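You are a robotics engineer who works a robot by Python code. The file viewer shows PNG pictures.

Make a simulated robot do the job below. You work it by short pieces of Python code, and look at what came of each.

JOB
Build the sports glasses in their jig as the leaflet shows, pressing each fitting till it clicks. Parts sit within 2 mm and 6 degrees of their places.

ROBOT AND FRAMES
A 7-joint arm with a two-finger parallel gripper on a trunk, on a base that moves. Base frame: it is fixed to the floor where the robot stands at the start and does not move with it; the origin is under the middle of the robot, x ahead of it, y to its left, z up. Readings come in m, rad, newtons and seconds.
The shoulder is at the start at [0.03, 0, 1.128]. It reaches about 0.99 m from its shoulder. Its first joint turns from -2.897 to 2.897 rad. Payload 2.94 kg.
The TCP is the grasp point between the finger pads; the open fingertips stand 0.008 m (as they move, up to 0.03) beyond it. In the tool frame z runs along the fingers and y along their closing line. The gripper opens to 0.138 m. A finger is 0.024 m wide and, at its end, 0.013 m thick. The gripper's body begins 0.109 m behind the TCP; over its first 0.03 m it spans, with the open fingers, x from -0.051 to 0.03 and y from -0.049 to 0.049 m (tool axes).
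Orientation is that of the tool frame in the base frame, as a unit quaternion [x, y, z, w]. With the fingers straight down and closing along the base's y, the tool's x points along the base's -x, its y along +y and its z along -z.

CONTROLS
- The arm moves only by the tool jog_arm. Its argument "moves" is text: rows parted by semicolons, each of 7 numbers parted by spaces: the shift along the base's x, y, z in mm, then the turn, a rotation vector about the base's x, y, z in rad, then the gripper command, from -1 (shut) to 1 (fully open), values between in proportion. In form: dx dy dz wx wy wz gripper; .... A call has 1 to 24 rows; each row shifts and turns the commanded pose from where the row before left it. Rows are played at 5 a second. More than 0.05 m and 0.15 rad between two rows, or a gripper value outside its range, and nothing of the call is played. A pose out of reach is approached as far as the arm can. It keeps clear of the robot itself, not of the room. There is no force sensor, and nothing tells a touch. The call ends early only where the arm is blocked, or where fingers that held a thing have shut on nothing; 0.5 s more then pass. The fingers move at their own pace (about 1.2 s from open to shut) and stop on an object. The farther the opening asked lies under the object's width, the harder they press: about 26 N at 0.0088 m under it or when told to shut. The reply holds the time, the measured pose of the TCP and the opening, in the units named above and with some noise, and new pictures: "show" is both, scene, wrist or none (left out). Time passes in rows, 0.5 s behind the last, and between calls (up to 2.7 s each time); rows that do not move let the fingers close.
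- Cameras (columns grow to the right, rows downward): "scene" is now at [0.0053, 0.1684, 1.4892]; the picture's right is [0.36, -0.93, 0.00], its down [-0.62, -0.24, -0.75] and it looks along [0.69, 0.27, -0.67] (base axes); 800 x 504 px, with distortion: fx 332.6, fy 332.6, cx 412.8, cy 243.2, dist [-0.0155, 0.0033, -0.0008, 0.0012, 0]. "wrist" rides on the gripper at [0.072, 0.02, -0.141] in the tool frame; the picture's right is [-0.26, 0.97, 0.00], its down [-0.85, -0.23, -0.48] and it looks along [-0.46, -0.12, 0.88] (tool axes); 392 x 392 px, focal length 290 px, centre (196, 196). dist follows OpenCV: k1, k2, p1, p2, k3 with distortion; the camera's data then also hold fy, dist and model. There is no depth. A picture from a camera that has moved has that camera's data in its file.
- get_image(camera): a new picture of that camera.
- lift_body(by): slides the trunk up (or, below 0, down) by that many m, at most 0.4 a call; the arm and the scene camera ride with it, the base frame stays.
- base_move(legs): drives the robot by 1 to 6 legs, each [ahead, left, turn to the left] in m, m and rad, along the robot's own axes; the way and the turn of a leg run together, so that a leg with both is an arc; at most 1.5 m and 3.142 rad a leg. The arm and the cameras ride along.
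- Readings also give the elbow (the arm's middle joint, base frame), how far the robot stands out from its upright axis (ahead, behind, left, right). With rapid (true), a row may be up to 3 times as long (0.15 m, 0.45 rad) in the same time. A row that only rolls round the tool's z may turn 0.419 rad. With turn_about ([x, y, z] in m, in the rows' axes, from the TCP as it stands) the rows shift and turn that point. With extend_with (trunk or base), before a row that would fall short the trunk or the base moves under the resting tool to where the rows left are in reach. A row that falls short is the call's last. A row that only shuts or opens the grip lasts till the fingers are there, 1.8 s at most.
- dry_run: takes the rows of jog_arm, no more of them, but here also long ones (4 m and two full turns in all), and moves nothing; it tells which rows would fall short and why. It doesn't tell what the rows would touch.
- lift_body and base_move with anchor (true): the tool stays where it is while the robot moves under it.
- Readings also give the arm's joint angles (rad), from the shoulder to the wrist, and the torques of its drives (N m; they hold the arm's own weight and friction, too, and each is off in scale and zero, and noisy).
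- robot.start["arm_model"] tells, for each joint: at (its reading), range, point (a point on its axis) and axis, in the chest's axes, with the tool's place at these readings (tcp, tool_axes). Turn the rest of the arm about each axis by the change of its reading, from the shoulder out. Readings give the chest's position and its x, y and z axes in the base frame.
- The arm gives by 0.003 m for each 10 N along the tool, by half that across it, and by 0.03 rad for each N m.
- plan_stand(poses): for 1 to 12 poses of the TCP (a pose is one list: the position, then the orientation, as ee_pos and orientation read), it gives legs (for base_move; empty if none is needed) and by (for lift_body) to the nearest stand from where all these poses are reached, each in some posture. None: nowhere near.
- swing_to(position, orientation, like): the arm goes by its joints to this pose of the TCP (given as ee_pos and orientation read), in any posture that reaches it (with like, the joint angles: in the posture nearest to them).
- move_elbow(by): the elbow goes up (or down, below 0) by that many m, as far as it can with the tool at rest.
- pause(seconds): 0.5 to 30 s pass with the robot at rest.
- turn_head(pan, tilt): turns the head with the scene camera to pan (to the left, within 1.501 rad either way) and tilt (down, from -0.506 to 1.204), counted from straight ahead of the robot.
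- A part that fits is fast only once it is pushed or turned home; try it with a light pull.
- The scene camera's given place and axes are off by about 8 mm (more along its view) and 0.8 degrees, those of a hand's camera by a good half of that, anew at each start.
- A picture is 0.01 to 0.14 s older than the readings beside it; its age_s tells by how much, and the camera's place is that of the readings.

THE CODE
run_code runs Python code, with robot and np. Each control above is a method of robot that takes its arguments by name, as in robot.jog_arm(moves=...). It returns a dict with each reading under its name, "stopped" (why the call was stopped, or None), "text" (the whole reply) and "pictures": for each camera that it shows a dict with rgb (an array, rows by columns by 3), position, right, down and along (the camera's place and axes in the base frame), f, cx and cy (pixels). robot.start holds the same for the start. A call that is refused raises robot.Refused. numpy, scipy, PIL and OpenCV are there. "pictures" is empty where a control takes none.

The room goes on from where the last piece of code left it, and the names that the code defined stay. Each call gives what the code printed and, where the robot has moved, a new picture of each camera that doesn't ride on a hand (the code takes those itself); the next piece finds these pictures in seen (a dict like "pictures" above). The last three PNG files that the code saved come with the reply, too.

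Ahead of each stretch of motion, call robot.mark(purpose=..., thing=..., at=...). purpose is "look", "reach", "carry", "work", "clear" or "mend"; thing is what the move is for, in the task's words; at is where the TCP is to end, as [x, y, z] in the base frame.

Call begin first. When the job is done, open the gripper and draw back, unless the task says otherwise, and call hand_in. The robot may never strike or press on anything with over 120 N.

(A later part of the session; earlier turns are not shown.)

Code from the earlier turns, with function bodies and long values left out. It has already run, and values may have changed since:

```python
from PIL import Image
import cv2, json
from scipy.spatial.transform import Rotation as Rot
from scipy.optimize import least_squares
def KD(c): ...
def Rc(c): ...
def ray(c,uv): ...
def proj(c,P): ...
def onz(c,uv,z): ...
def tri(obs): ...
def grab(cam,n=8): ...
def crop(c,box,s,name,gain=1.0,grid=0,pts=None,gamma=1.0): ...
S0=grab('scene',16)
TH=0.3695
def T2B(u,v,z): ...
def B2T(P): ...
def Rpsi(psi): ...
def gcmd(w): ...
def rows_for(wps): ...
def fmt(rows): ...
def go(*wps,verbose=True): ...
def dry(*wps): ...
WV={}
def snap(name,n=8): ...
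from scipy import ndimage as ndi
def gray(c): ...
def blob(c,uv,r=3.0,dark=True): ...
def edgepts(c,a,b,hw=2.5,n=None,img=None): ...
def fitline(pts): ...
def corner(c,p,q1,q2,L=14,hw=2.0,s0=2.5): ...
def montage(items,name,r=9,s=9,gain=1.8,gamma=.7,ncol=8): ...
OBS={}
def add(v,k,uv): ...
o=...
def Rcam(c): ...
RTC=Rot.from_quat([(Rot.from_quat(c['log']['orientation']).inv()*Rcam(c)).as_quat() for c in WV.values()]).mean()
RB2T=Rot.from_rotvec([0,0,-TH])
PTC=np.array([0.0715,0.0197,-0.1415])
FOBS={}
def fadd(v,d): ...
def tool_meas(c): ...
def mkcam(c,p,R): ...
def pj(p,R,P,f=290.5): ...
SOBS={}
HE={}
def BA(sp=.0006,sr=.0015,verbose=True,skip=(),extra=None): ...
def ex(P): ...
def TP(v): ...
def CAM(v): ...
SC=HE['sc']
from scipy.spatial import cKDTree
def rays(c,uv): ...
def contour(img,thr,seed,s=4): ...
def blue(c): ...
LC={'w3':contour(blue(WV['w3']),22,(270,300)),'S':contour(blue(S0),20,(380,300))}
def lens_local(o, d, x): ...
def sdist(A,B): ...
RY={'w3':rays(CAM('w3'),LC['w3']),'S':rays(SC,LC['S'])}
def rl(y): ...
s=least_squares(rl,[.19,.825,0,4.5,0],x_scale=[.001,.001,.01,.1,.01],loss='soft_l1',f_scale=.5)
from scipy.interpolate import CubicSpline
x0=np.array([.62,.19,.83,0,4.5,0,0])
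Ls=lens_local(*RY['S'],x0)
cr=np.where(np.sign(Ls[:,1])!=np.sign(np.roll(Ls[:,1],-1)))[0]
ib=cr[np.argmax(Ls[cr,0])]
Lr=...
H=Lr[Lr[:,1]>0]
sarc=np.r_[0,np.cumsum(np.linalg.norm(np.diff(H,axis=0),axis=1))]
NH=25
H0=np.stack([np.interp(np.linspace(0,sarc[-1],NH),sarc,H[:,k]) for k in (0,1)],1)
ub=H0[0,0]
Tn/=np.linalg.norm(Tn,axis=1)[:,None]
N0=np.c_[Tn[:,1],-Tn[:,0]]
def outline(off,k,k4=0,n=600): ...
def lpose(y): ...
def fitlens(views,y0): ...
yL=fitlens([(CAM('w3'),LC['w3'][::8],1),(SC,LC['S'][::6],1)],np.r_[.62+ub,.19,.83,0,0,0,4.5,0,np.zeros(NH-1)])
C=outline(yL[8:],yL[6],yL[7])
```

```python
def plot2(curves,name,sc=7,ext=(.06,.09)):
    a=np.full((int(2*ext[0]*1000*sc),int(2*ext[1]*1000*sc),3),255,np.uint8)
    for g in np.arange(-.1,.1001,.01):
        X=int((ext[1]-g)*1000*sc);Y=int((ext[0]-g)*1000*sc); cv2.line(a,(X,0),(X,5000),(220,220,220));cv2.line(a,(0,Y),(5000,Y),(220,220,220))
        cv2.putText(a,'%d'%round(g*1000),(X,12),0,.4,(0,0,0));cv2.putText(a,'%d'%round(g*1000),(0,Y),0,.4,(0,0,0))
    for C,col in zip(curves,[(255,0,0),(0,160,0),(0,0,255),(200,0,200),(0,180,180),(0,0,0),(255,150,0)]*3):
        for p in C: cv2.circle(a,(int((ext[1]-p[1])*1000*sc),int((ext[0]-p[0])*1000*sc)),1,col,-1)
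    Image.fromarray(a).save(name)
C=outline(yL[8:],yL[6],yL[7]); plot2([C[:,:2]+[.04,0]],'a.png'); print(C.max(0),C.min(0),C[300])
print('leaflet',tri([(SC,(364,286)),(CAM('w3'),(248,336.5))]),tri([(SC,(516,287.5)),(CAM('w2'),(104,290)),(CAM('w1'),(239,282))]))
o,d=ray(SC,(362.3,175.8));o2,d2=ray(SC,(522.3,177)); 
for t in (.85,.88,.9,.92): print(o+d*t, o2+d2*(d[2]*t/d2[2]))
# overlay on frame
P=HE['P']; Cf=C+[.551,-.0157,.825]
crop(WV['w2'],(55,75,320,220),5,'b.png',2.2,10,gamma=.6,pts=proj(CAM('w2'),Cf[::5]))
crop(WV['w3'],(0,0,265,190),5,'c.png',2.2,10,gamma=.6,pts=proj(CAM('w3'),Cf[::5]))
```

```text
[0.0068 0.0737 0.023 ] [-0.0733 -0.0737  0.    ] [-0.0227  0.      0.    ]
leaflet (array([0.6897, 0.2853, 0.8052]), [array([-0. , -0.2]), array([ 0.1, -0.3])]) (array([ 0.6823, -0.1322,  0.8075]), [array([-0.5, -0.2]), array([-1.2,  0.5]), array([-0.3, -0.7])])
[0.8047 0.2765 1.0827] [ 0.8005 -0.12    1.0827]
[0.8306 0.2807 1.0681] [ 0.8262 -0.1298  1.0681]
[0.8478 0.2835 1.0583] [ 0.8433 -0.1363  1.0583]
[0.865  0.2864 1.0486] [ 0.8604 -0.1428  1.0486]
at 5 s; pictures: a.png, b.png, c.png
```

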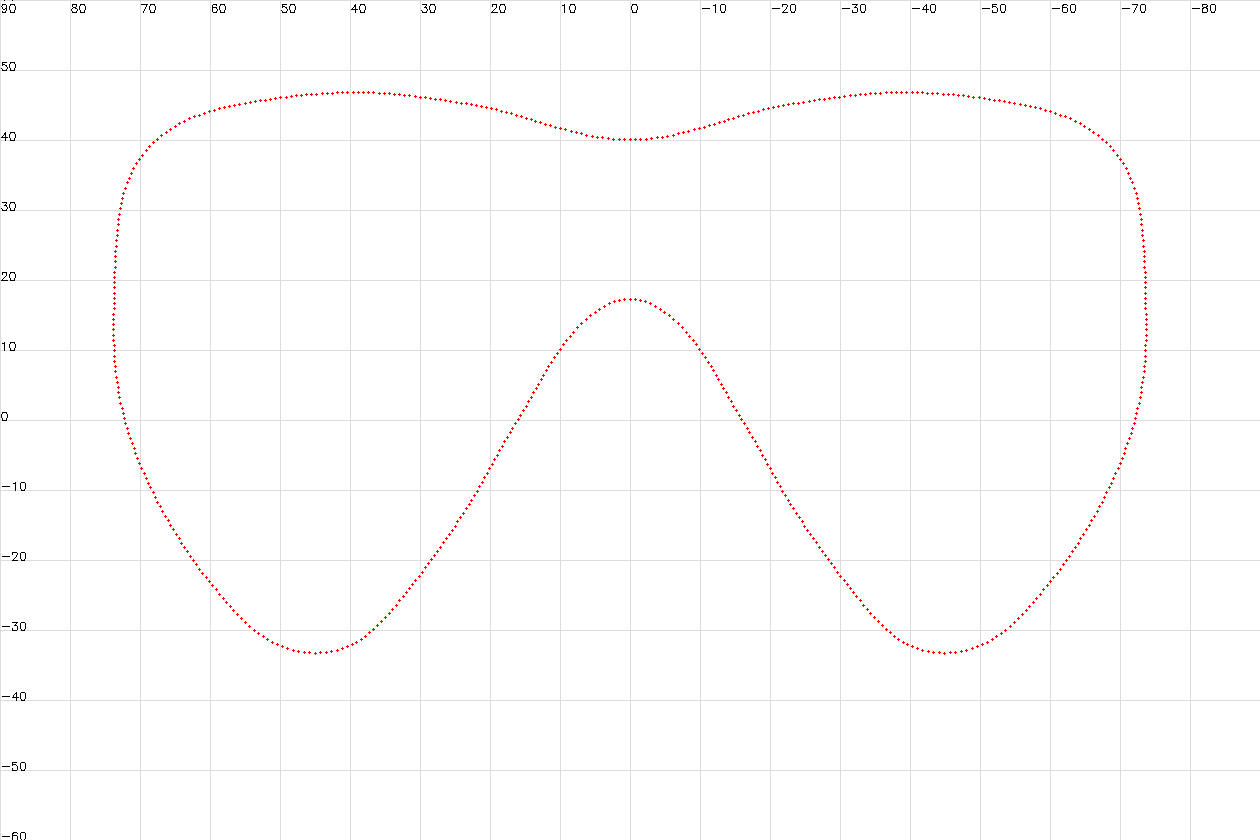

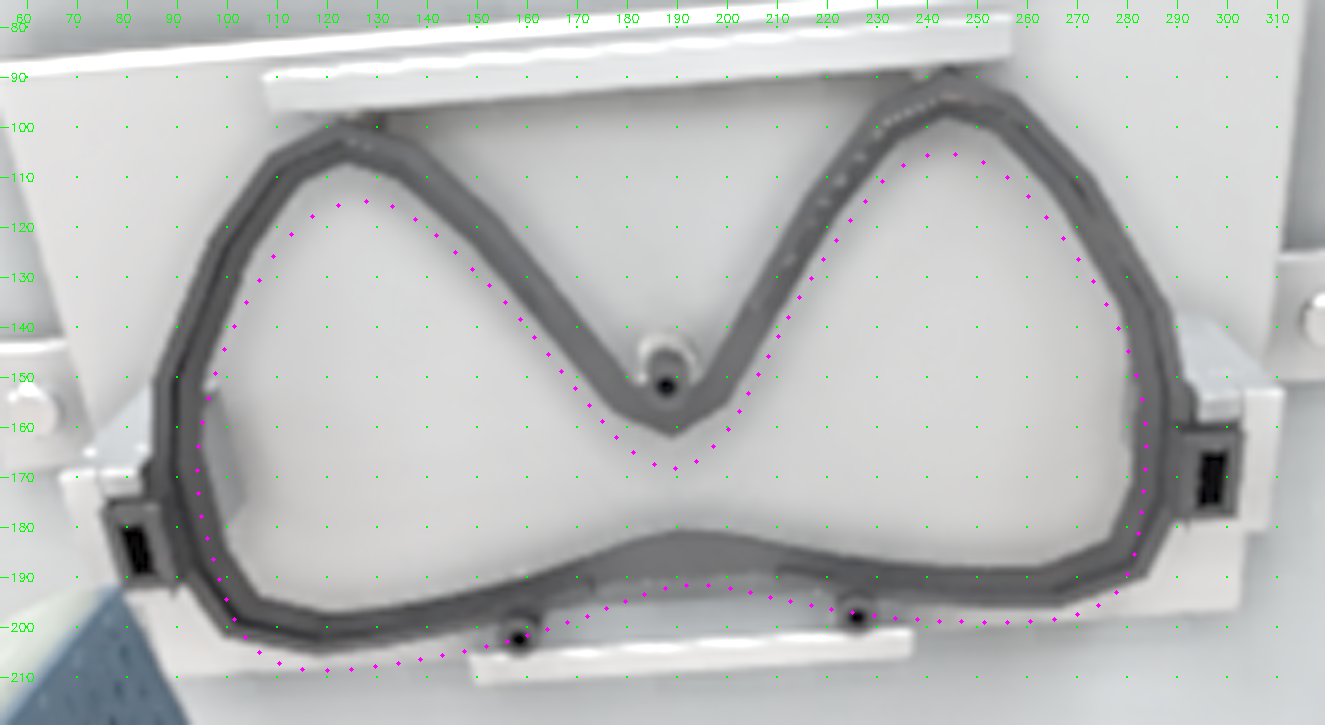

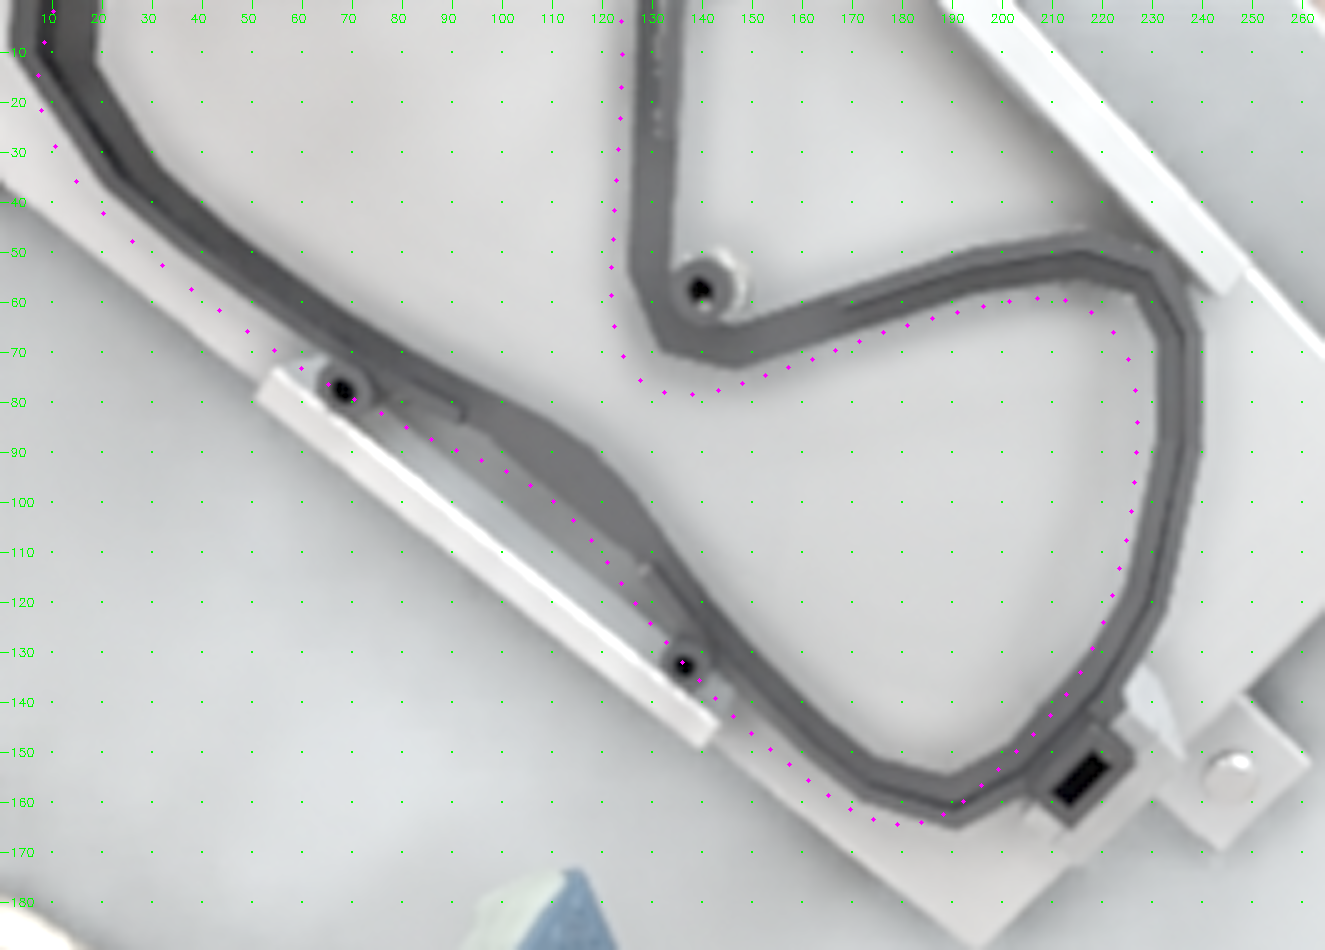

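```python
robot.mark(purpose='reach',thing='lens',at=list(T2B(.638,.1875,.845)))
r=go((T2B(.632,.18,.905),Rpsi(TH+np.pi/2),gcmd(.052),.025))
c=snap('w4',16); crop(c,(0,0,392,392),3,'a.png',1.5,20)
```

```text
t 6.9 stopped None ee(T) [0.6312 0.1808 0.9075] err mm [-0.79  0.84  2.5 ] rot err [-0.0017  0.0061  0.0003] open 0.0523
  q [-0.557, 0.948, 0.23, 1.124, -0.211, 1.098, -1.147] tau [0.53, -22.23, 1.71, -7.06, 0.13, 0.0, 0.12] chest [0.0, -0.0006, 1.1288]
at 7 s; pictures: scene, a.png
```

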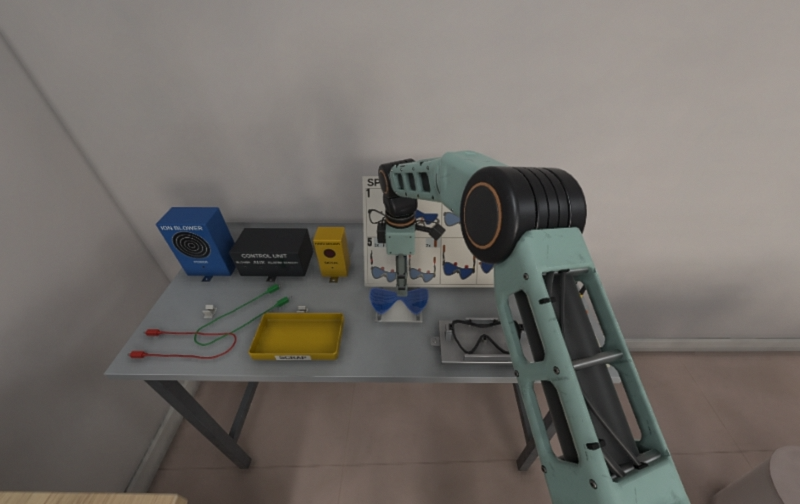

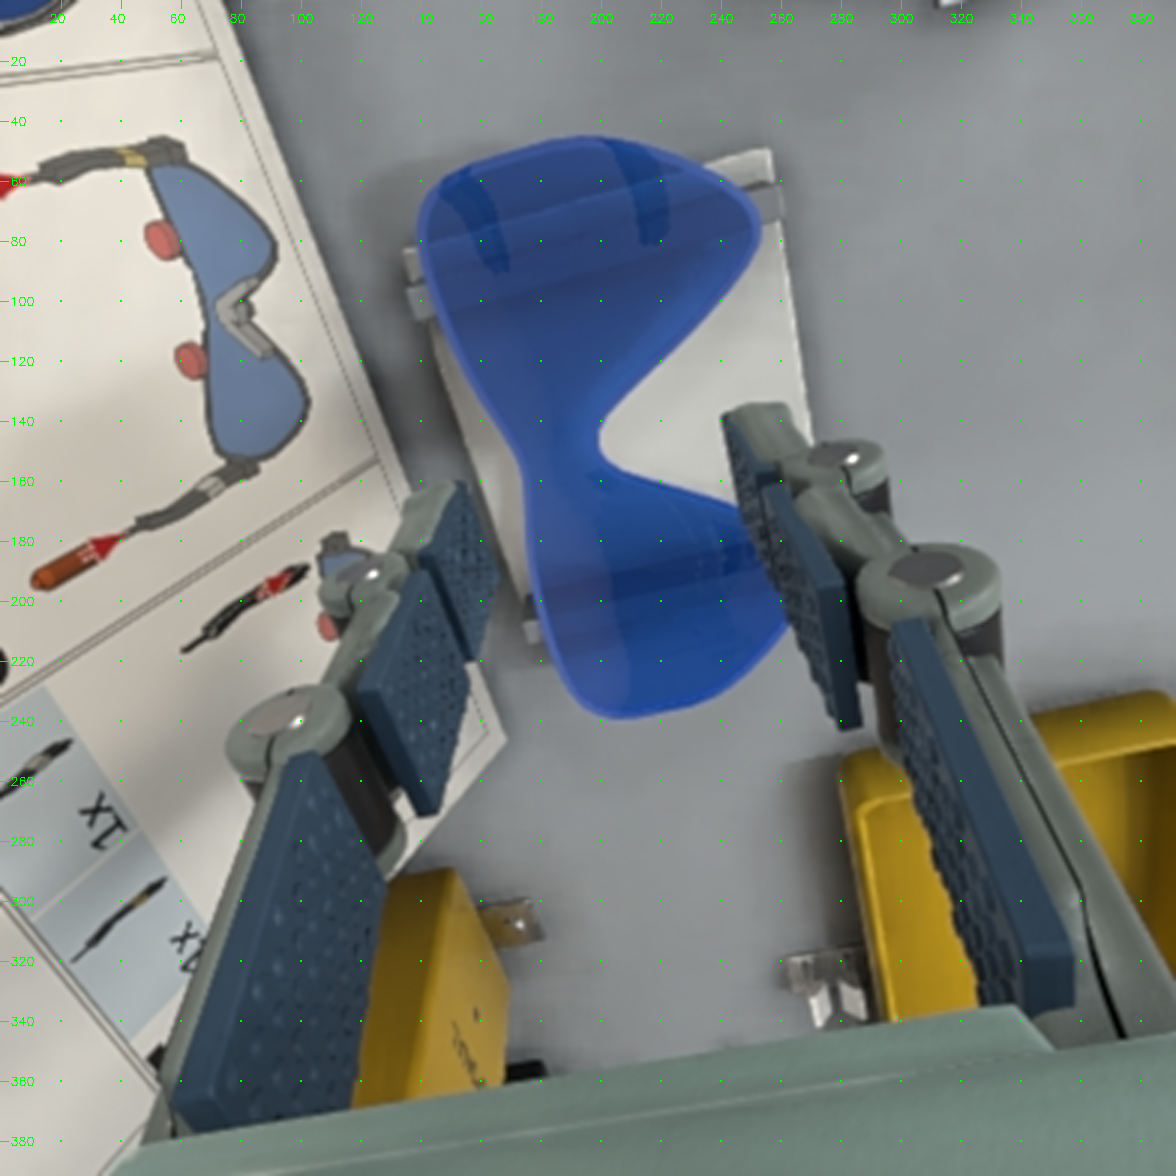

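```python
crop(WV['w4'],(125,150,180,230),12,'a.png',1.8,5,gamma=.8)
crop(WV['w4'],(230,125,285,205),12,'b.png',1.8,5,gamma=.8)
def cblob(c,uv,fn,r=8):
    I=fn(c); xs=np.arange(-r,r+.01,.25); X,Y=np.meshgrid(xs,xs); a=ndi.map_coordinates(I,[Y+uv[1],X+uv[0]],order=3)
    hi=a[X**2+Y**2<2].mean(); lo=np.median(a[X**2+Y**2>r*r*.9]); m=a>(hi+lo)/2
    lab,_=ndi.label(m); m=lab==lab[len(xs)//2,len(xs)//2]
    return np.array(uv)+[X[m].mean(),Y[m].mean()]
red=lambda c: c['rgbf'][...,0]-c['rgbf'][...,1]
for v,a,b,r_ in [('w2',(319,319.5),(344,325),7),('w3',(122.5,304),(139,320.5),7),('w4',(53.5,79.5),(63,119.5),10)]:
    add(v,'l6R',cblob(WV[v],a,red,r_)); add(v,'l6L',cblob(WV[v],b,red,r_))
for v,a,r_ in [('w1',(351,301),7),('w2',(224,340),8)]: add(v,'l7R',cblob(WV[v],a,red,r_))
add('w3','l56',(183.8,302.6)); add('w4','l56',(126.5,153.2)); add('w2','l56',(371.6,284.3))
add('w3','l67',(112.3,258)); add('w4','l67',(72,18)); add('w2','l67',(282.5,289.2))
add('w3','lBL',corner(WV['w3'],(248.3,336.5),(238,329),(247.5,344),10,s0=1.5)); add('w4','lBL',corner(WV['w4'],(169,246),(159,221),(148,269),20))
add('w3','bFR',corner(WV['w3'],(225,211),(235,218.5),(217,217),10,s0=1.5)); add('w4','bFR',corner(WV['w4'],(256.5,48.7),(240,52.5),(257.7,60),12,s0=1.5))
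montage([(v+k,WV[v],uv) for (v,k),uv in OBS.items() if k[0] in 'lb'],'c.png',gain=1.3,gamma=1.3)
```

```text
at 7 s; pictures: a.png, b.png, c.png
```

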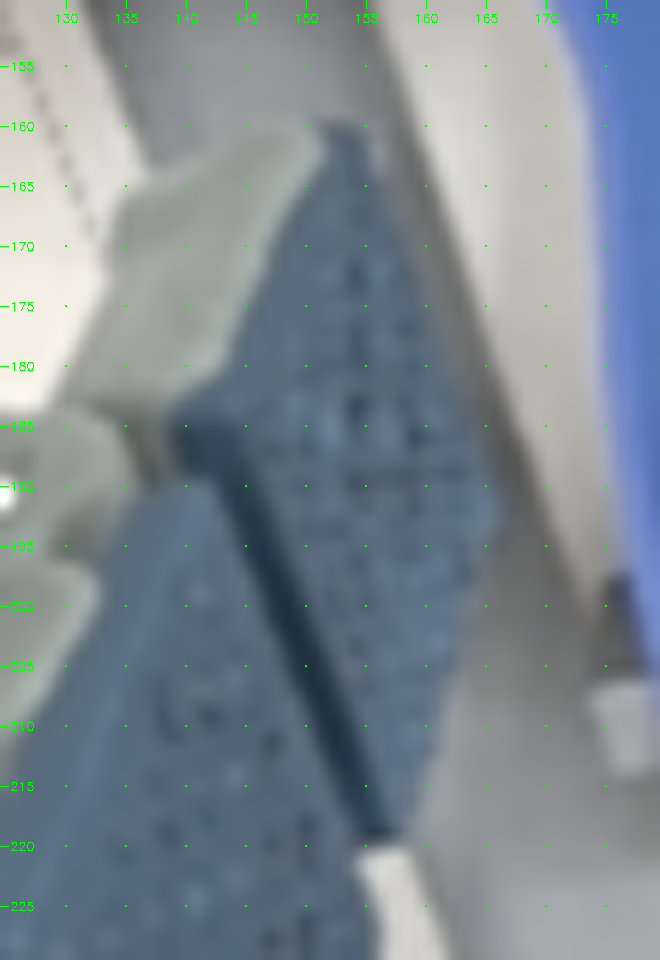

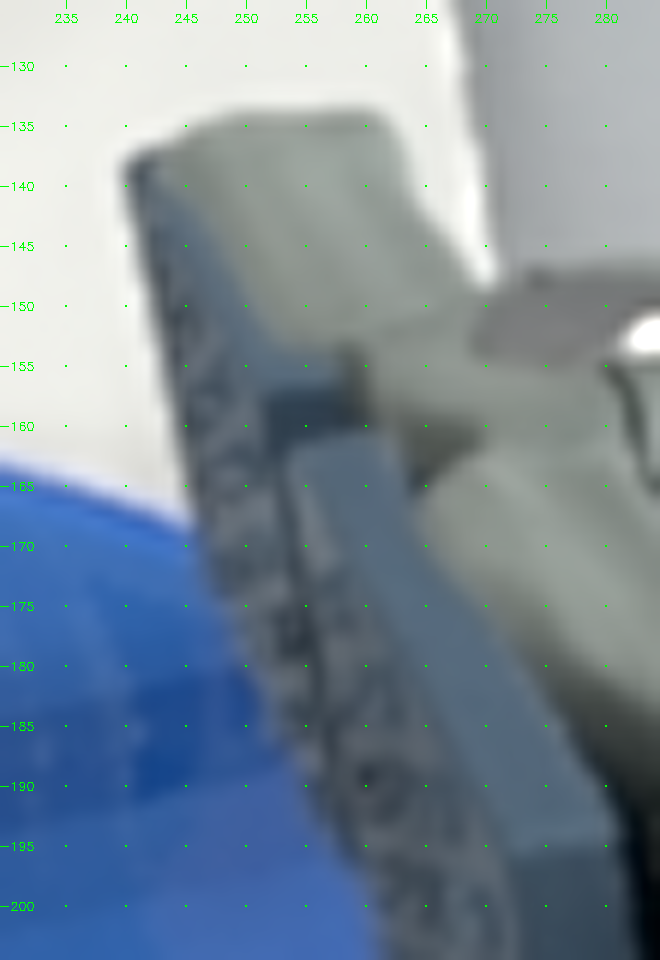

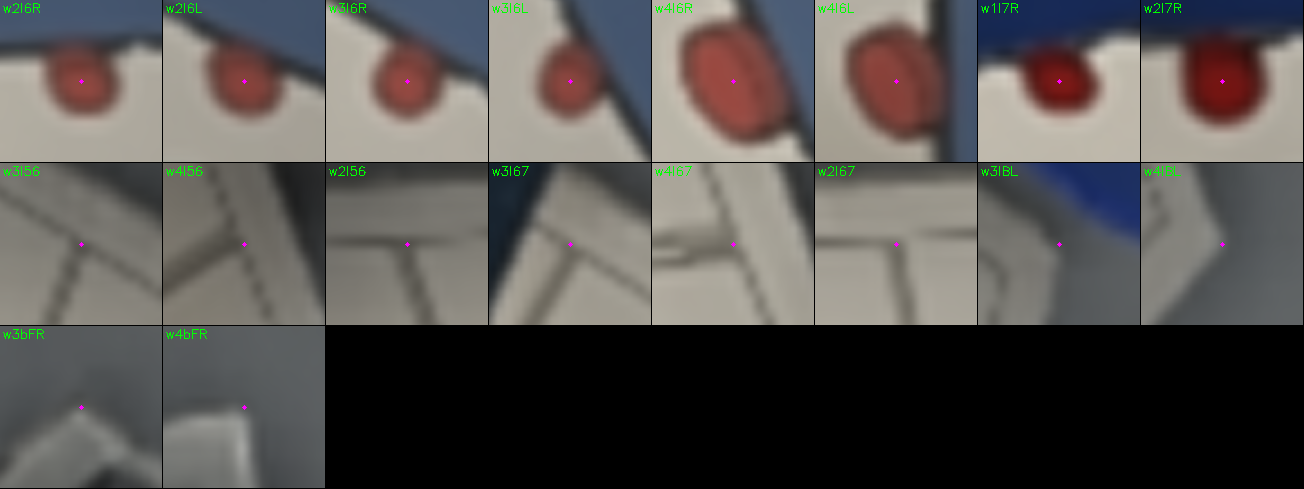

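```python
add('w4','l67',(72,18.5)); add('w3','lBL',(248.2,336.6))
fadd('w4',{(-1,1,0):(154.6,159.2),(-1,-1,0):(167,192.3),(-1,-1,1):(158.3,219.8),(-1,1,1):(143.7,184.3),(1,1,0):(239.6,137.7),(1,1,1):(251.3,157.7)})
def BA(sp=.0005,sr=.0015,verbose=True,skip=(),extra=None,show=None):
    obs={k:v for k,v in OBS.items() if k not in skip and k[1] not in skip and k[0] not in skip}
    cnt={}
    for v,k in obs: cnt[k]=cnt.get(k,0)+1
    for k in SOBS:
        if k in cnt: cnt[k]+=1
    keys=sorted(k for k in cnt if cnt[k]>1); obs={k:v for k,v in obs.items() if k[1] in keys}
    views=[v for v in WV if any(vv==v for vv,k in obs)]; fv=sorted(set(k[0] for k in FOBS))
    tm={v:tool_meas(WV[v]) for v in views}
    tmp=np.array([tm[v][0] for v in views]); tmR=Rot.from_quat([tm[v][1].as_quat() for v in views])
    P0=[]
    for k in keys:
        o=[(CAM(v),uv) for (v,kk),uv in obs.items() if kk==k]
        if len(o)<2: o.append((HE['sc'],SOBS[k]))
        P0.append(HE['P'][k] if k in HE['P'] else tri(o)[0])
    nv=len(views);nk=len(keys)
    iv=np.array([views.index(v) for v,k in obs]);ik=np.array([keys.index(k) for v,k in obs]);UV=np.array(list(obs.values()));SG=np.array([.25 if k[0] in 'hs' else .45 for v,k in obs])[:,None]
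    sk=[k for k in SOBS if k in keys]; isk=[keys.index(k) for k in sk]; SUV=np.array([SOBS[k] for k in sk])
    FK=np.array([[fv.index(v),sy,sx,re] for v,sy,sx,re in FOBS]);FUV=np.array(list(FOBS.values()));FO=np.array([WV[k[0]]['log']['opening'] for k in FOBS])
    x0=np.r_[np.zeros(12),np.zeros(6*nv),np.ravel(P0),.012,.012,0,0,.033,[.015]*len(fv)]
    def un(x):
        pc=PTC+x[:3];Rc_=RTC*Rot.from_rotvec(x[3:6])
        sc=mkcam(S0,B2T(S0['position'])+x[6:9],RB2T*Rcam(S0)*Rot.from_rotvec(x[9:12]))
        d=x[12:12+6*nv].reshape(-1,6); tp=(tmp+d[:,:3],Rot.from_rotvec(d[:,3:])*tmR)
        P=x[12+6*nv:12+6*nv+3*nk].reshape(-1,3); f=x[12+6*nv+3*nk:]
        return pc,Rc_,sc,d,tp,P,f
    def res(x,rep=False):
        pc,Rc_,sc,d,tp,P,f=un(x)
        cp=tp[0]+tp[1].apply(pc); cM=(tp[1]*Rc_).as_matrix()
        q=np.einsum('ni,nij->nj',P[ik]-cp[iv],cM[iv]); e1=q[:,:2]/q[:,2:]*290.5+PP-UV
        e2=proj(sc,P[isk])-SUV
        re=FK[:,3]; q=(np.c_[FK[:,2]*f[re],FK[:,1]*(FO/2+f[2+re]),f[5+FK[:,0]]-re*f[4]]-pc)@Rc_.as_matrix(); e3=q[:,:2]/q[:,2:]*290.5+PP-FUV
        if rep: return list(zip(list(obs)+[('S',k) for k in sk]+list(FOBS),np.r_[e1,e2,e3]))
        return np.r_[(e1/SG).ravel(),e2.ravel()/.5,e3.ravel()/.5,x[:3]/.004,x[3:6]/.008,x[6:9]/.01,x[9:12]/.014,d[:,:3].ravel()/sp,d[:,3:].ravel()/sr,(f[0]-.012)/.0005,f[2]/.001,(f[5+fv.index('w0')]-.008)/.0007,extra(dict(zip(keys,P))) if extra else []]
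    s=least_squares(res,x0,x_scale=1e-3,loss='soft_l1',f_scale=2)
    pc,Rc_,sc,d,tp,P,f=un(s.x); sd=np.sqrt(np.diag(np.linalg.inv(s.jac.T@s.jac)))
    tp={v:(tp[0][i],tp[1][i]) for i,v in enumerate(views)};P=dict(zip(keys,P))
    HE.update(pc=pc,Rc=Rc_,sc=sc,tp=tp,P=P,f=f,fv=fv)
    if verbose:
        print('cost',s.cost,'HE',s.x[:6]*1000,'sd',sd[:6]*1000,'scene',s.x[6:12]*1000)
        for i,v in enumerate(views):
            if show is None or i>=nv-show: print(v,(d[i]*1000).round(2),' ee-',((B2T(WV[v]['log']['ee_pos'])-tp[v][0])*1000).round(2),' cmd-',((B2T(WV[v]['cmd']['p'])-tp[v][0])*1000).round(2))
        for i,k in enumerate(keys):
            if k[0] not in 'lbx': print(k,(P[k]*1000).round(2),(sd[12+6*nv+3*i:][:3]*1000).round(2))
        print('finger',f[:5]*1000,[(WV[v]['log']['opening'],round(z*1000,2)) for v,z in zip(fv,f[5:])])
        print('big res',[(k,e.round(1)) for k,e in res(s.x,True) if np.abs(e).max()>.8])
PP=196.
BA(extra=ex); SC=HE['sc']
c=WV['w4']; k=contour(blue(c),24,(190,100)); k=k[~((k[:,0]>243)&(k[:,1]>160)&(k[:,1]<216))]; LC['w4']=k
k=contour(blue(WV['w2']),24,(360,240)); k=k[(k[:,0]<388)]; LC['w2']=k
yL=fitlens([(CAM('w4'),LC['w4'][::8],1),(CAM('w3'),LC['w3'][::8],1),(CAM('w2'),LC['w2'][::8],1),(SC,LC['S'][::6],.5)],yL)
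C=outline(yL[8:],yL[6],yL[7]); plot2([C[:,:2]+[.04,0]],'a.png'); print(C.max(0),C.min(0),C[300])
p,R=lpose(yL); crop(c,(125,35,285,250),6,'b.png',1.5,10,pts=proj(CAM('w4'),p+R.apply(C[::8])))
```

```text
cost 23.581613347812663 HE [-2.2301 -4.163   2.9249 -4.8235 -0.3783 -2.8711] sd [0.3982 0.3434 0.8769 2.0786 1.8619 0.9394] scene [ 3.9202  2.3537  8.069  17.5252 10.5115  0.5484]
w0 [ 0.17  0.04  0.07  0.2  -0.81 -0.11]  ee- [-0.49 -0.4  -0.07]  cmd- [-0.18 -0.41  0.23]
w1 [-0.73 -0.02 -0.14  0.12  0.81  0.19]  ee- [-0.69  1.42  0.39]  cmd- [0.71 0.04 1.39]
w2 [ 0.09  0.03  0.24 -0.05  0.65 -0.02]  ee- [-0.14  1.26 -0.52]  cmd- [-1.78  0.19 -1.72]
w3 [ 0.8  -0.42 -0.32 -0.26 -0.84  0.14]  ee- [ 1.17  0.79 -0.28]  cmd- [ 2.22  0.28 -0.08]
w4 [-0.32  0.35  0.13  0.17  0.27 -0.32]  ee- [-0.02  1.    0.72]  cmd- [ 0.77  0.16 -1.78]
hL [556.63  13.59 832.25] [0.88 0.43 1.67]
hN [512.62 -16.15 828.77] [0.68 0.37 1.67]
hR [556.3  -46.28 832.29] [0.88 0.43 1.66]
jBL [572.11  87.55 812.26] [1.44 1.06 2.84]
jFL [458.49  88.61 810.41] [0.53 0.77 1.84]
jFR [ 456.98 -120.17  810.42] [0.66 0.69 1.81]
sL [523.47  65.09 856.72] [0.67 0.59 1.46]
sR [522.36 -97.3  856.74] [0.73 0.5  1.45]
tBL [ 645.35 -187.89  810.24] [2.7  1.05 2.92]
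tFL [ 450.81 -188.17  805.68] [0.99 0.76 1.99]
tFR [ 450.11 -291.3   805.49] [1.06 1.13 1.98]
tipW [ 625.08 -206.27  923.57] [1.93 0.91 1.74]
tipY [ 624.43 -273.88  923.56] [1.95 1.23 1.73]
finger [11.9661 11.427   0.54    1.9177 32.649 ] [(0.1379, np.float64(7.96)), (0.0994, np.float64(22.62)), (0.0523, np.float64(29.49))]
big res []
[  0.6564   0.1881   0.8172  -0.0059   0.002    0.0037   2.1038 372.3374] 2.1515284832679544
[0.0074 0.0751 0.0237] [-0.0736 -0.0751  0.    ] [-0.0227  0.      0.    ]
at 7 s; pictures: a.png, b.png
```

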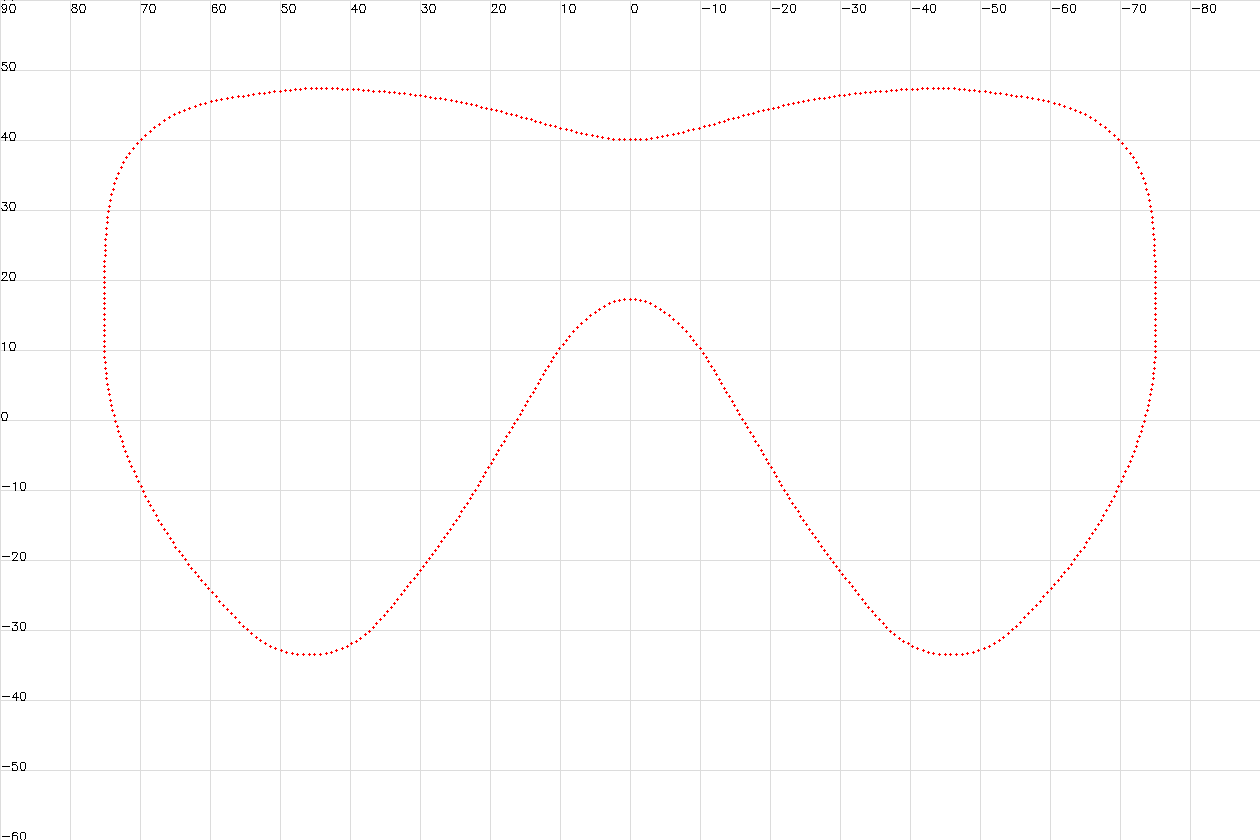

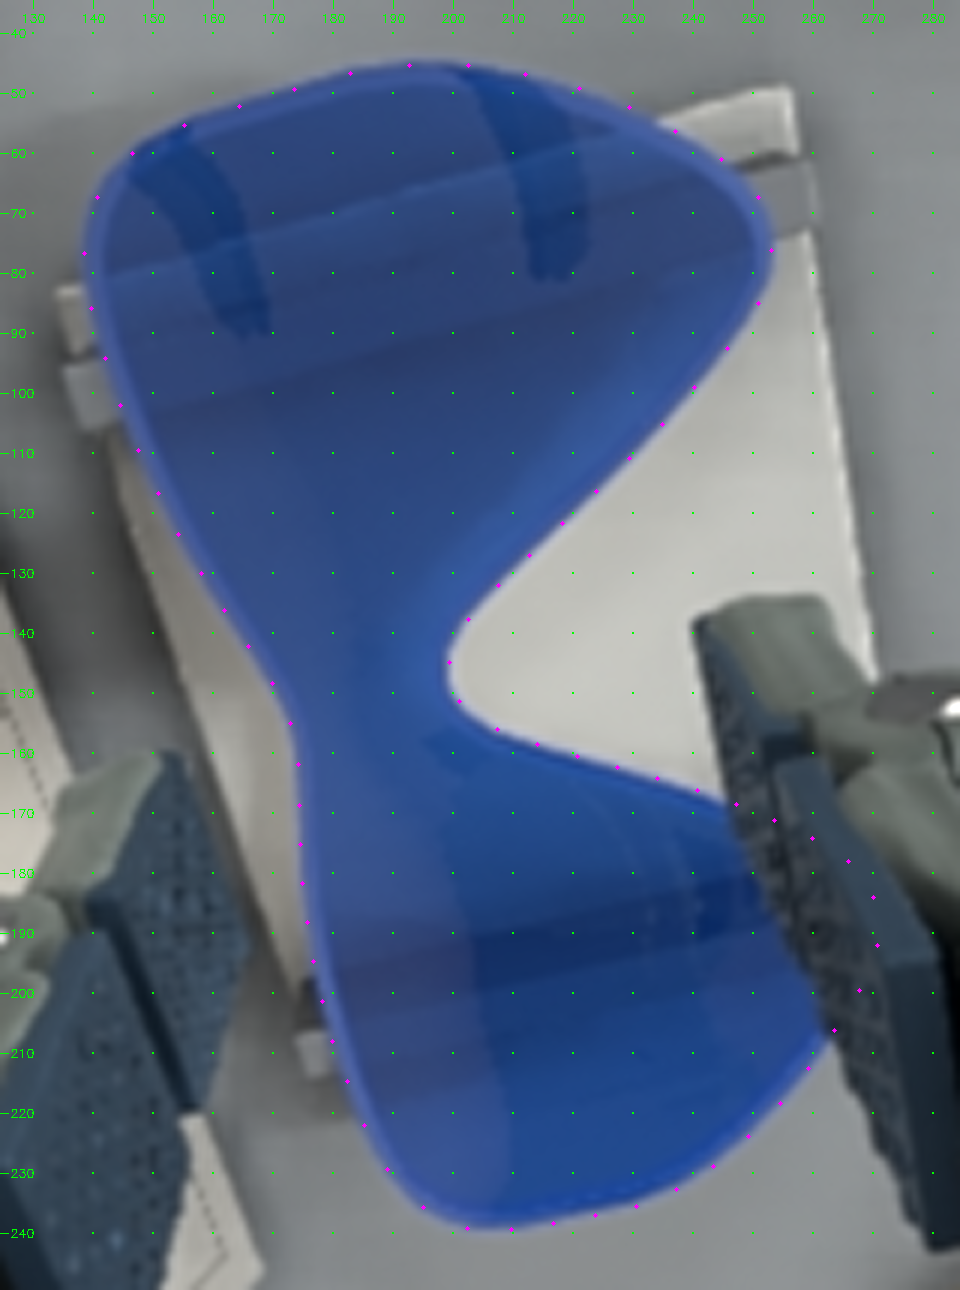

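```python
def orient(B): return np.sign(np.sum(B[:,0]*np.roll(B[:,1],-1)-B[:,1]*np.roll(B[:,0],-1)))
def sout(A,B): return sdist(A,B)*orient(B)   # >0 outside
def lres(c,pts,p,R,C,t):
    return np.minimum(sout(pts,proj(c,p+R.apply(C+[0,0,t/2]))),sout(pts,proj(c,p+R.apply(C-[0,0,t/2]))))
p,R=lpose(yL)
for v in LC:
    e=lres(SC if v=='S' else CAM(v),LC[v],p,R,C,.0); print(v,np.percentile(e,[1,10,50,90,99])); LC[v]=LC[v][abs(e)<2]
def fitlens2(views,y0,t=None):
    def r(y):
        p,R=lpose(y); C=outline(y[8:-2],y[6],y[7])
        return np.concatenate([w*(lres(c,pts,p,R,C,y[-2])-y[-1]) for c,pts,w in views]+[np.diff(y[8:-2],2)*300,[y[4]*100,y[5]*200,y[7]/300,(y[-2]-.003)/.002,y[-1]/.2]])
    s=least_squares(r,y0,x_scale=np.r_[.001,.001,.001,.01,.01,.01,.1,20,[.001]*(NH),.5],loss='soft_l1',f_scale=.5,max_nfev=60)
    print(s.x[:8],s.x[-2:],np.std(s.fun)); return s.x
yL2=fitlens2([(CAM('w4'),LC['w4'][::8],1),(CAM('w3'),LC['w3'][::8],1),(CAM('w2'),LC['w2'][::8],1),(SC,LC['S'][::6],.5)],np.r_[yL,.003,0])
C=outline(yL2[8:-2],yL2[6],yL2[7]); print(C.max(0),C.min(0),C[300])
print({k:HE['P'][k] for k in ('bFR','lBL')})
# frame contours
def allcont(img,thr,s=4):
    m=(cv2.resize(img.astype(np.float32),None,fx=s,fy=s,interpolation=cv2.INTER_CUBIC)>thr).astype(np.uint8)
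    return [ndi.gaussian_filter1d((k[:,0,:]+.5)/s-.5,2,axis=0,mode='wrap') for k in cv2.findContours(m,cv2.RETR_LIST,cv2.CHAIN_APPROX_NONE)[0] if len(k)>100]
g=gray(WV['w2']); print(g[130,130:170].round())
FI={'w2':contour(gray(WV['w2']),80,(130,160)),'w3':contour(gray(WV['w3']),80,(190,110)),'w1':contour(gray(WV['w1']),78,(260,175)),'S':contour(gray(S0),52,(465,335))}
crop(WV['w2'],(55,75,320,220),4,'a.png',2.2,10,gamma=.6,pts=FI['w2'][::10])
crop(WV['w3'],(0,0,265,190),4,'b.png',2.2,10,gamma=.6,pts=FI['w3'][::10])
crop(WV['w1'],(210,90,392,230),6,'c.png',2.2,10,gamma=.6,pts=FI['w1'][::10])
```

```text
w3 [-0.8232 -0.1917  0.2576  0.7775  1.6309]
S [-0.8427 -0.6644 -0.1759  0.1619  0.3584]
w4 [-0.5114 -0.3422 -0.0502  0.2677  0.5292]
w2 [-14.3378 -10.9258  -0.2299   0.4943   0.9969]
[  0.6564   0.1883   0.8171  -0.004    0.0057   0.0003   2.6871 253.2393] [ 0.0002 -0.0192] 0.39998567123390066
[0.0072 0.0752 0.0233] [-0.0737 -0.0752  0.    ] [-0.0228  0.      0.    ]
{'bFR': array([0.5739, 0.1292, 0.8027]), 'lBL': array([0.6925, 0.2868, 0.8056])}
[89. 89. 89. 89. 89. 89. 89. 89. 89. 88. 87. 86. 84. 83. 81. 79. 76. 74. 71. 68. 65. 63. 63. 58. 47. 33. 26. 26. 27. 29. 31. 32. 31. 29. 39. 55. 66.
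 68. 68. 70.]
at 7 s; pictures: a.png, b.png, c.png
```

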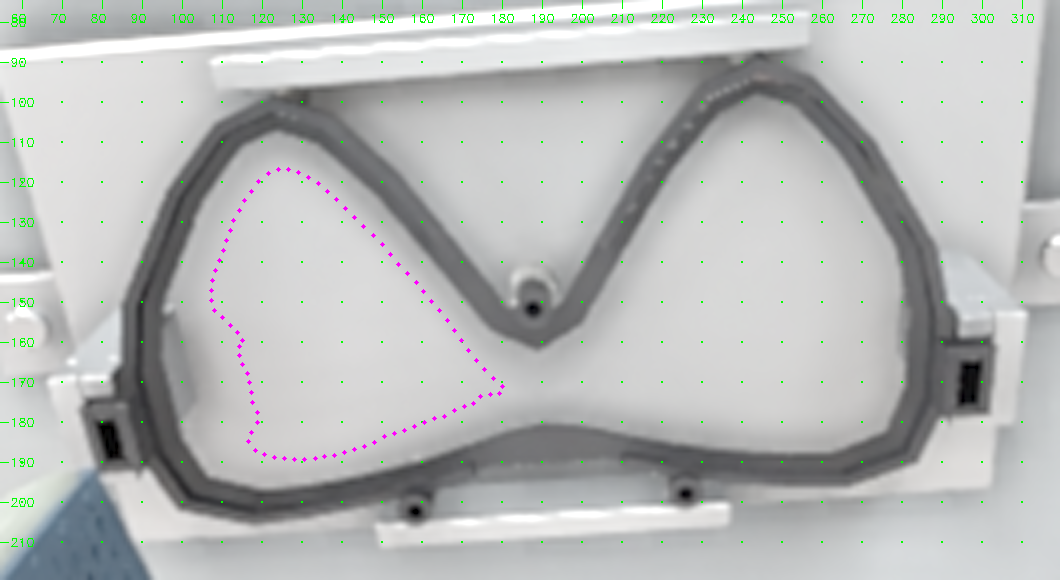

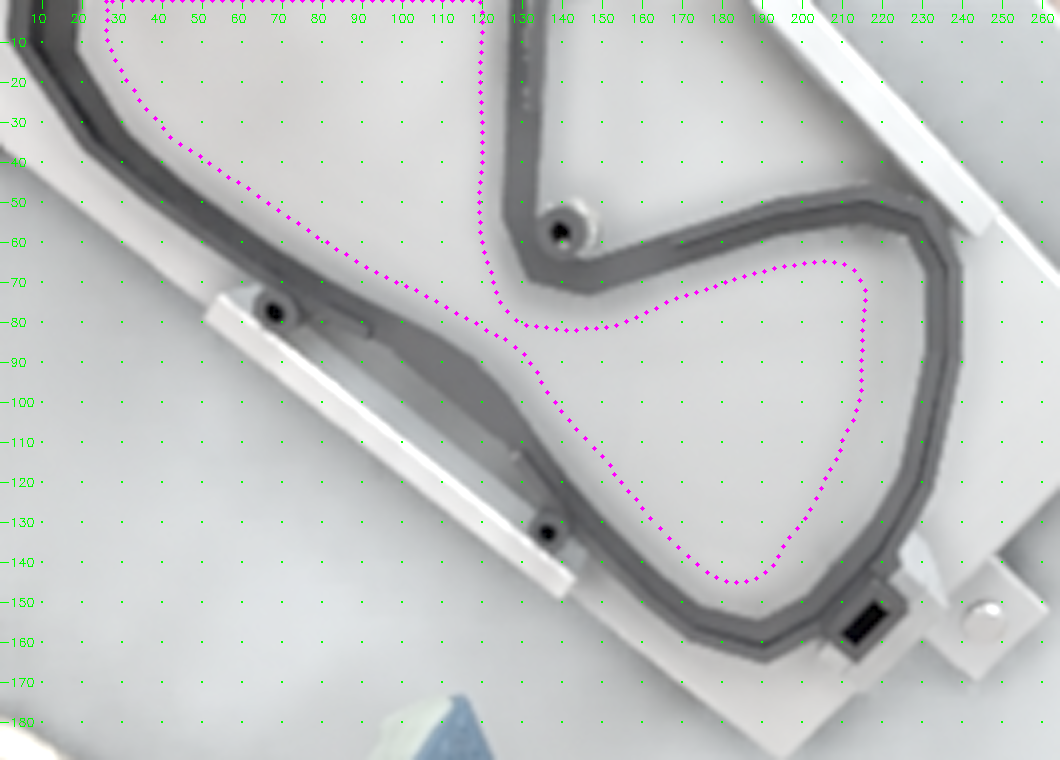

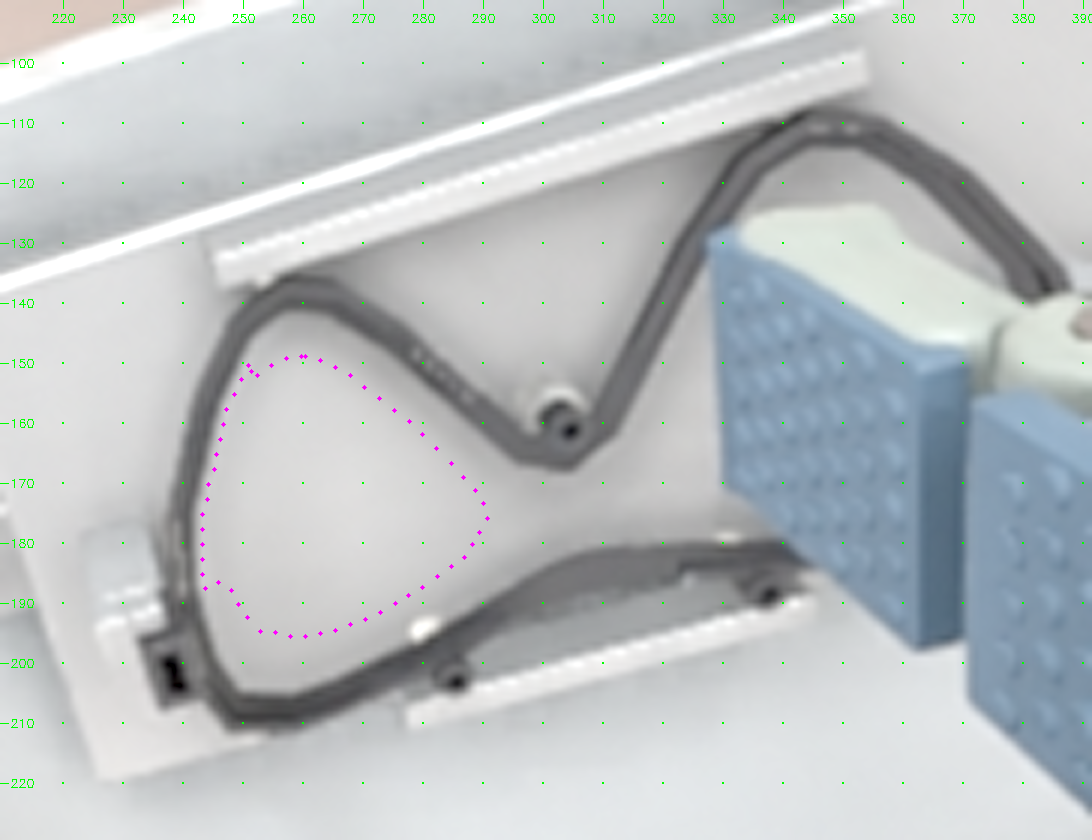

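```python
FI={'w2':contour(gray(WV['w2']),47,(130,160)),'w3':contour(gray(WV['w3']),47,(190,110)),'w1':contour(gray(WV['w1']),47,(260,175)),'S':contour(gray(S0),47,(465,335))}
FI['w3']=FI['w3'][FI['w3'][:,1]>2]; k=FI['w1']; FI['w1']=k[(k[:,0]<324)&(k[:,0]>240)&(k[:,1]>125)&(k[:,1]<207)]
def offs(C,d):
    T=np.roll(C,-1,0)-np.roll(C,1,0); N=np.c_[T[:,1],-T[:,0]]; N/=np.linalg.norm(N,axis=1)[:,None]
    if N[0,0]<0: N=-N
    Q=C[:,:2]+N*d; return np.c_[Q,yL2[6]*Q[:,1]**2+yL2[7]*Q[:,1]**4]
def cv_(v): return SC if v=='S' else CAM(v)
def rf(y,FI_):
    p=y[:3];R=Rot.from_rotvec([0,0,y[3]]);Ci=offs(C,-y[4]); Ci[:,2]*=y[6]; r=[]
    for v,k in FI_.items():
        c=cv_(v); r.append(np.maximum(sout(k,proj(c,p+R.apply(Ci))),sout(k,proj(c,p+R.apply(Ci-[0,0,y[5]]))))*(.4 if v=='S' else 1))
    return np.concatenate(r+[[(y[5]-.003)/.001]])
s=least_squares(rf,[.545,-.016,.824,-.006,.002,.003,1],args=({v:k[::8] for v,k in FI.items()},),x_scale=[.001,.001,.001,.01,.001,.001,.05],loss='cauchy',f_scale=.5)
yF=s.x;print(yF,np.median(abs(s.fun)))
Cf=yF[:3]+Rot.from_rotvec([0,0,yF[3]]).apply(C+[0,0,.001])
crop(WV['w2'],(55,75,320,220),5,'b.png',2.6,10,gamma=.6,pts=proj(CAM('w2'),Cf[::8]))
crop(WV['w3'],(0,0,265,190),5,'c.png',2.6,10,gamma=.6,pts=proj(CAM('w3'),Cf[::8]))
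print('rim apex',tri([(CAM('w2'),(189,162)),(CAM('w3'),(132.3,69.7)),(CAM('w1'),(304,167.7))]))
print('wall top L',tri([(CAM('w2'),(236.8,205.6)),(CAM('w3'),(139.8,149.3))]),'R',tri([(CAM('w2'),(149.5,211.5)),(CAM('w3'),(50.5,79.5)),(CAM('w1'),(278,211))]))
print('lip end',tri([(CAM('w2'),(210,189.3)),(CAM('w3'),(128,113.5)),(CAM('w1'),(323.5,184.5))]))
```

```text
[ 0.5445 -0.0162  0.8225 -0.0055  0.0025  0.0013  0.9589] 0.2573620135798203
rim apex (array([ 0.5242, -0.0162,  0.8214]), [array([ 0.1, -0.5]), array([-0.3,  0.1]), array([0.1, 0.2])])
wall top L (array([0.5675, 0.0236, 0.8282]), [array([ 0.2, -0.1]), array([-0.3, -0.1])]) R (array([ 0.5673, -0.0563,  0.8282]), [array([ 0.2, -0.2]), array([-0. , -0.2]), array([-0. ,  0.2])])
lip end (array([0.5503, 0.0003, 0.826 ]), [array([0.2, 0.1]), array([ 0.7, -0.3]), array([-0.3,  0.4])])
at 7 s; pictures: b.png, c.png
```

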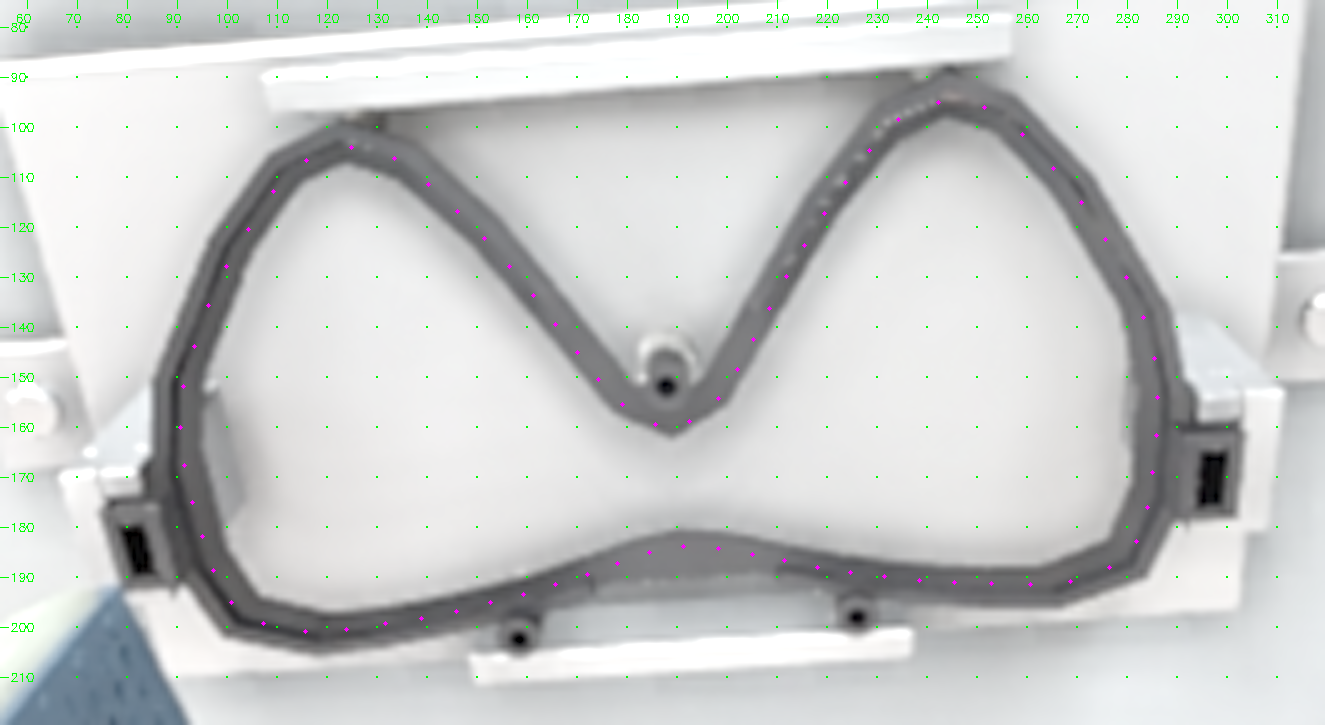

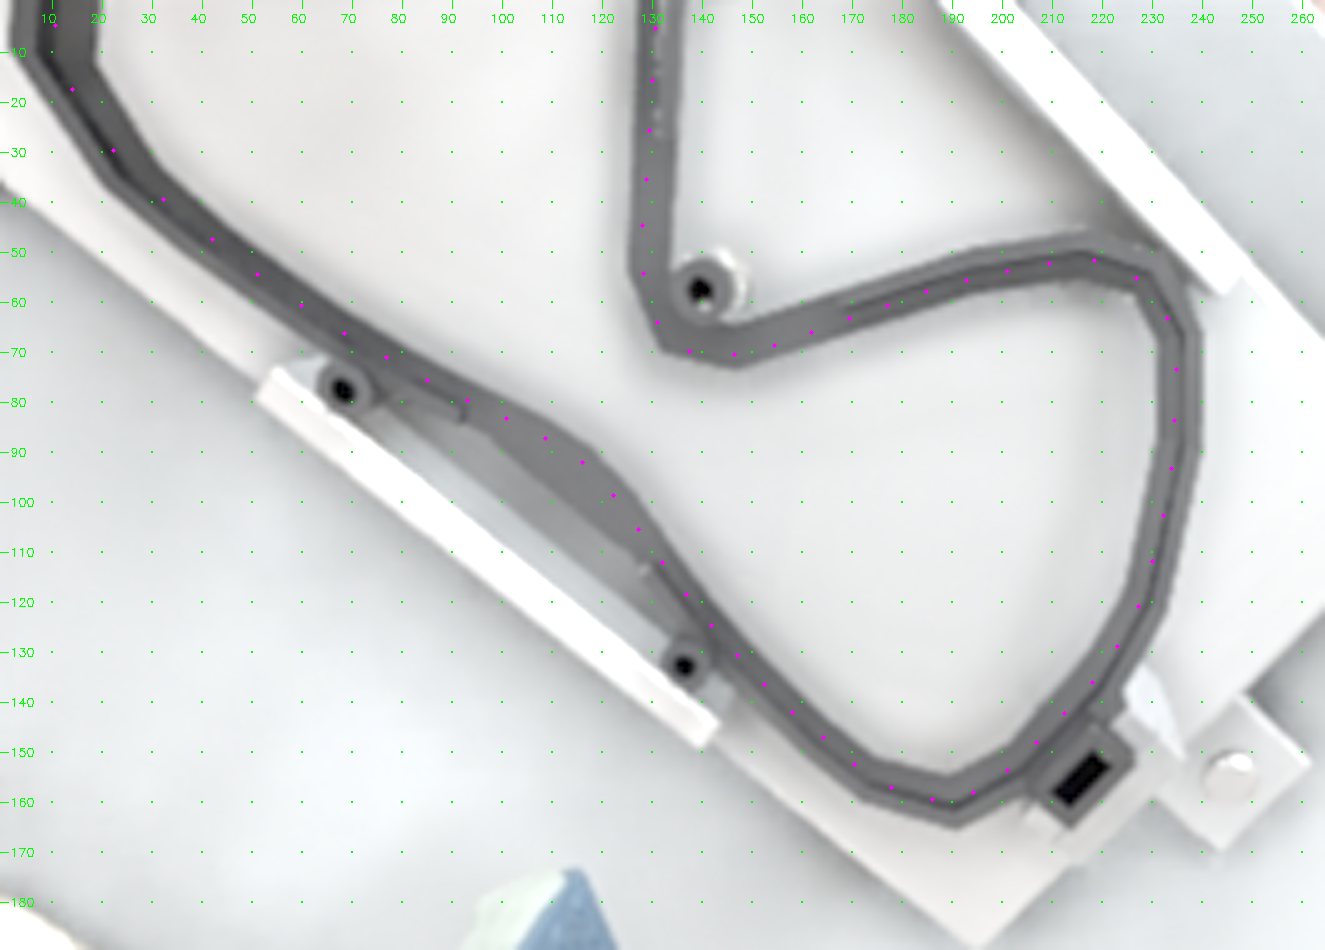

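```python
def ztip(w): return (-36.94+np.sqrt(66.76**2-(w*500-19.55)**2))/1000
def RT(psi): return Rpsi(TH+psi)   # base-frame orientation for a table yaw
def where(v):
    p,R=TP(v); c=WV[v]['cmd']; print(v,'tool',(p*1000).round(2),'tool-cmd',((p-B2T(c['p']))*1000).round(2),'rot-cmd mrad',((R*(RB2T*c['R']).inv()).as_rotvec()*1000).round(1)); return p,R
r=go((T2B(.641,.1884,.858),RT(np.pi/2-.004),None,.02))
c=snap('w5',16); where('w5'); 
p,R=lpose(yL2); crop(c,(0,0,392,392),3,'a.png',1.5,20,pts=proj(CAM('w5'),p+R.apply(C[::8])))
```

```text
t 7.9 stopped None ee(T) [0.6409 0.1868 0.8584] err mm [-0.07 -1.56  0.4 ] rot err [-0.0006  0.0044  0.0027] open 0.0523
  q [-0.571, 1.052, 0.222, 1.068, -0.223, 1.049, -1.14] tau [0.26, -23.33, 1.13, -7.07, -0.04, -0.06, 0.08] chest [0.0, -0.0004, 1.1288]
w5 tool [643.06 186.21 858.05] tool-cmd [ 2.06 -2.19  0.05] rot-cmd mrad [-1.   3.8  1.1]
at 8 s; pictures: scene, a.png
```

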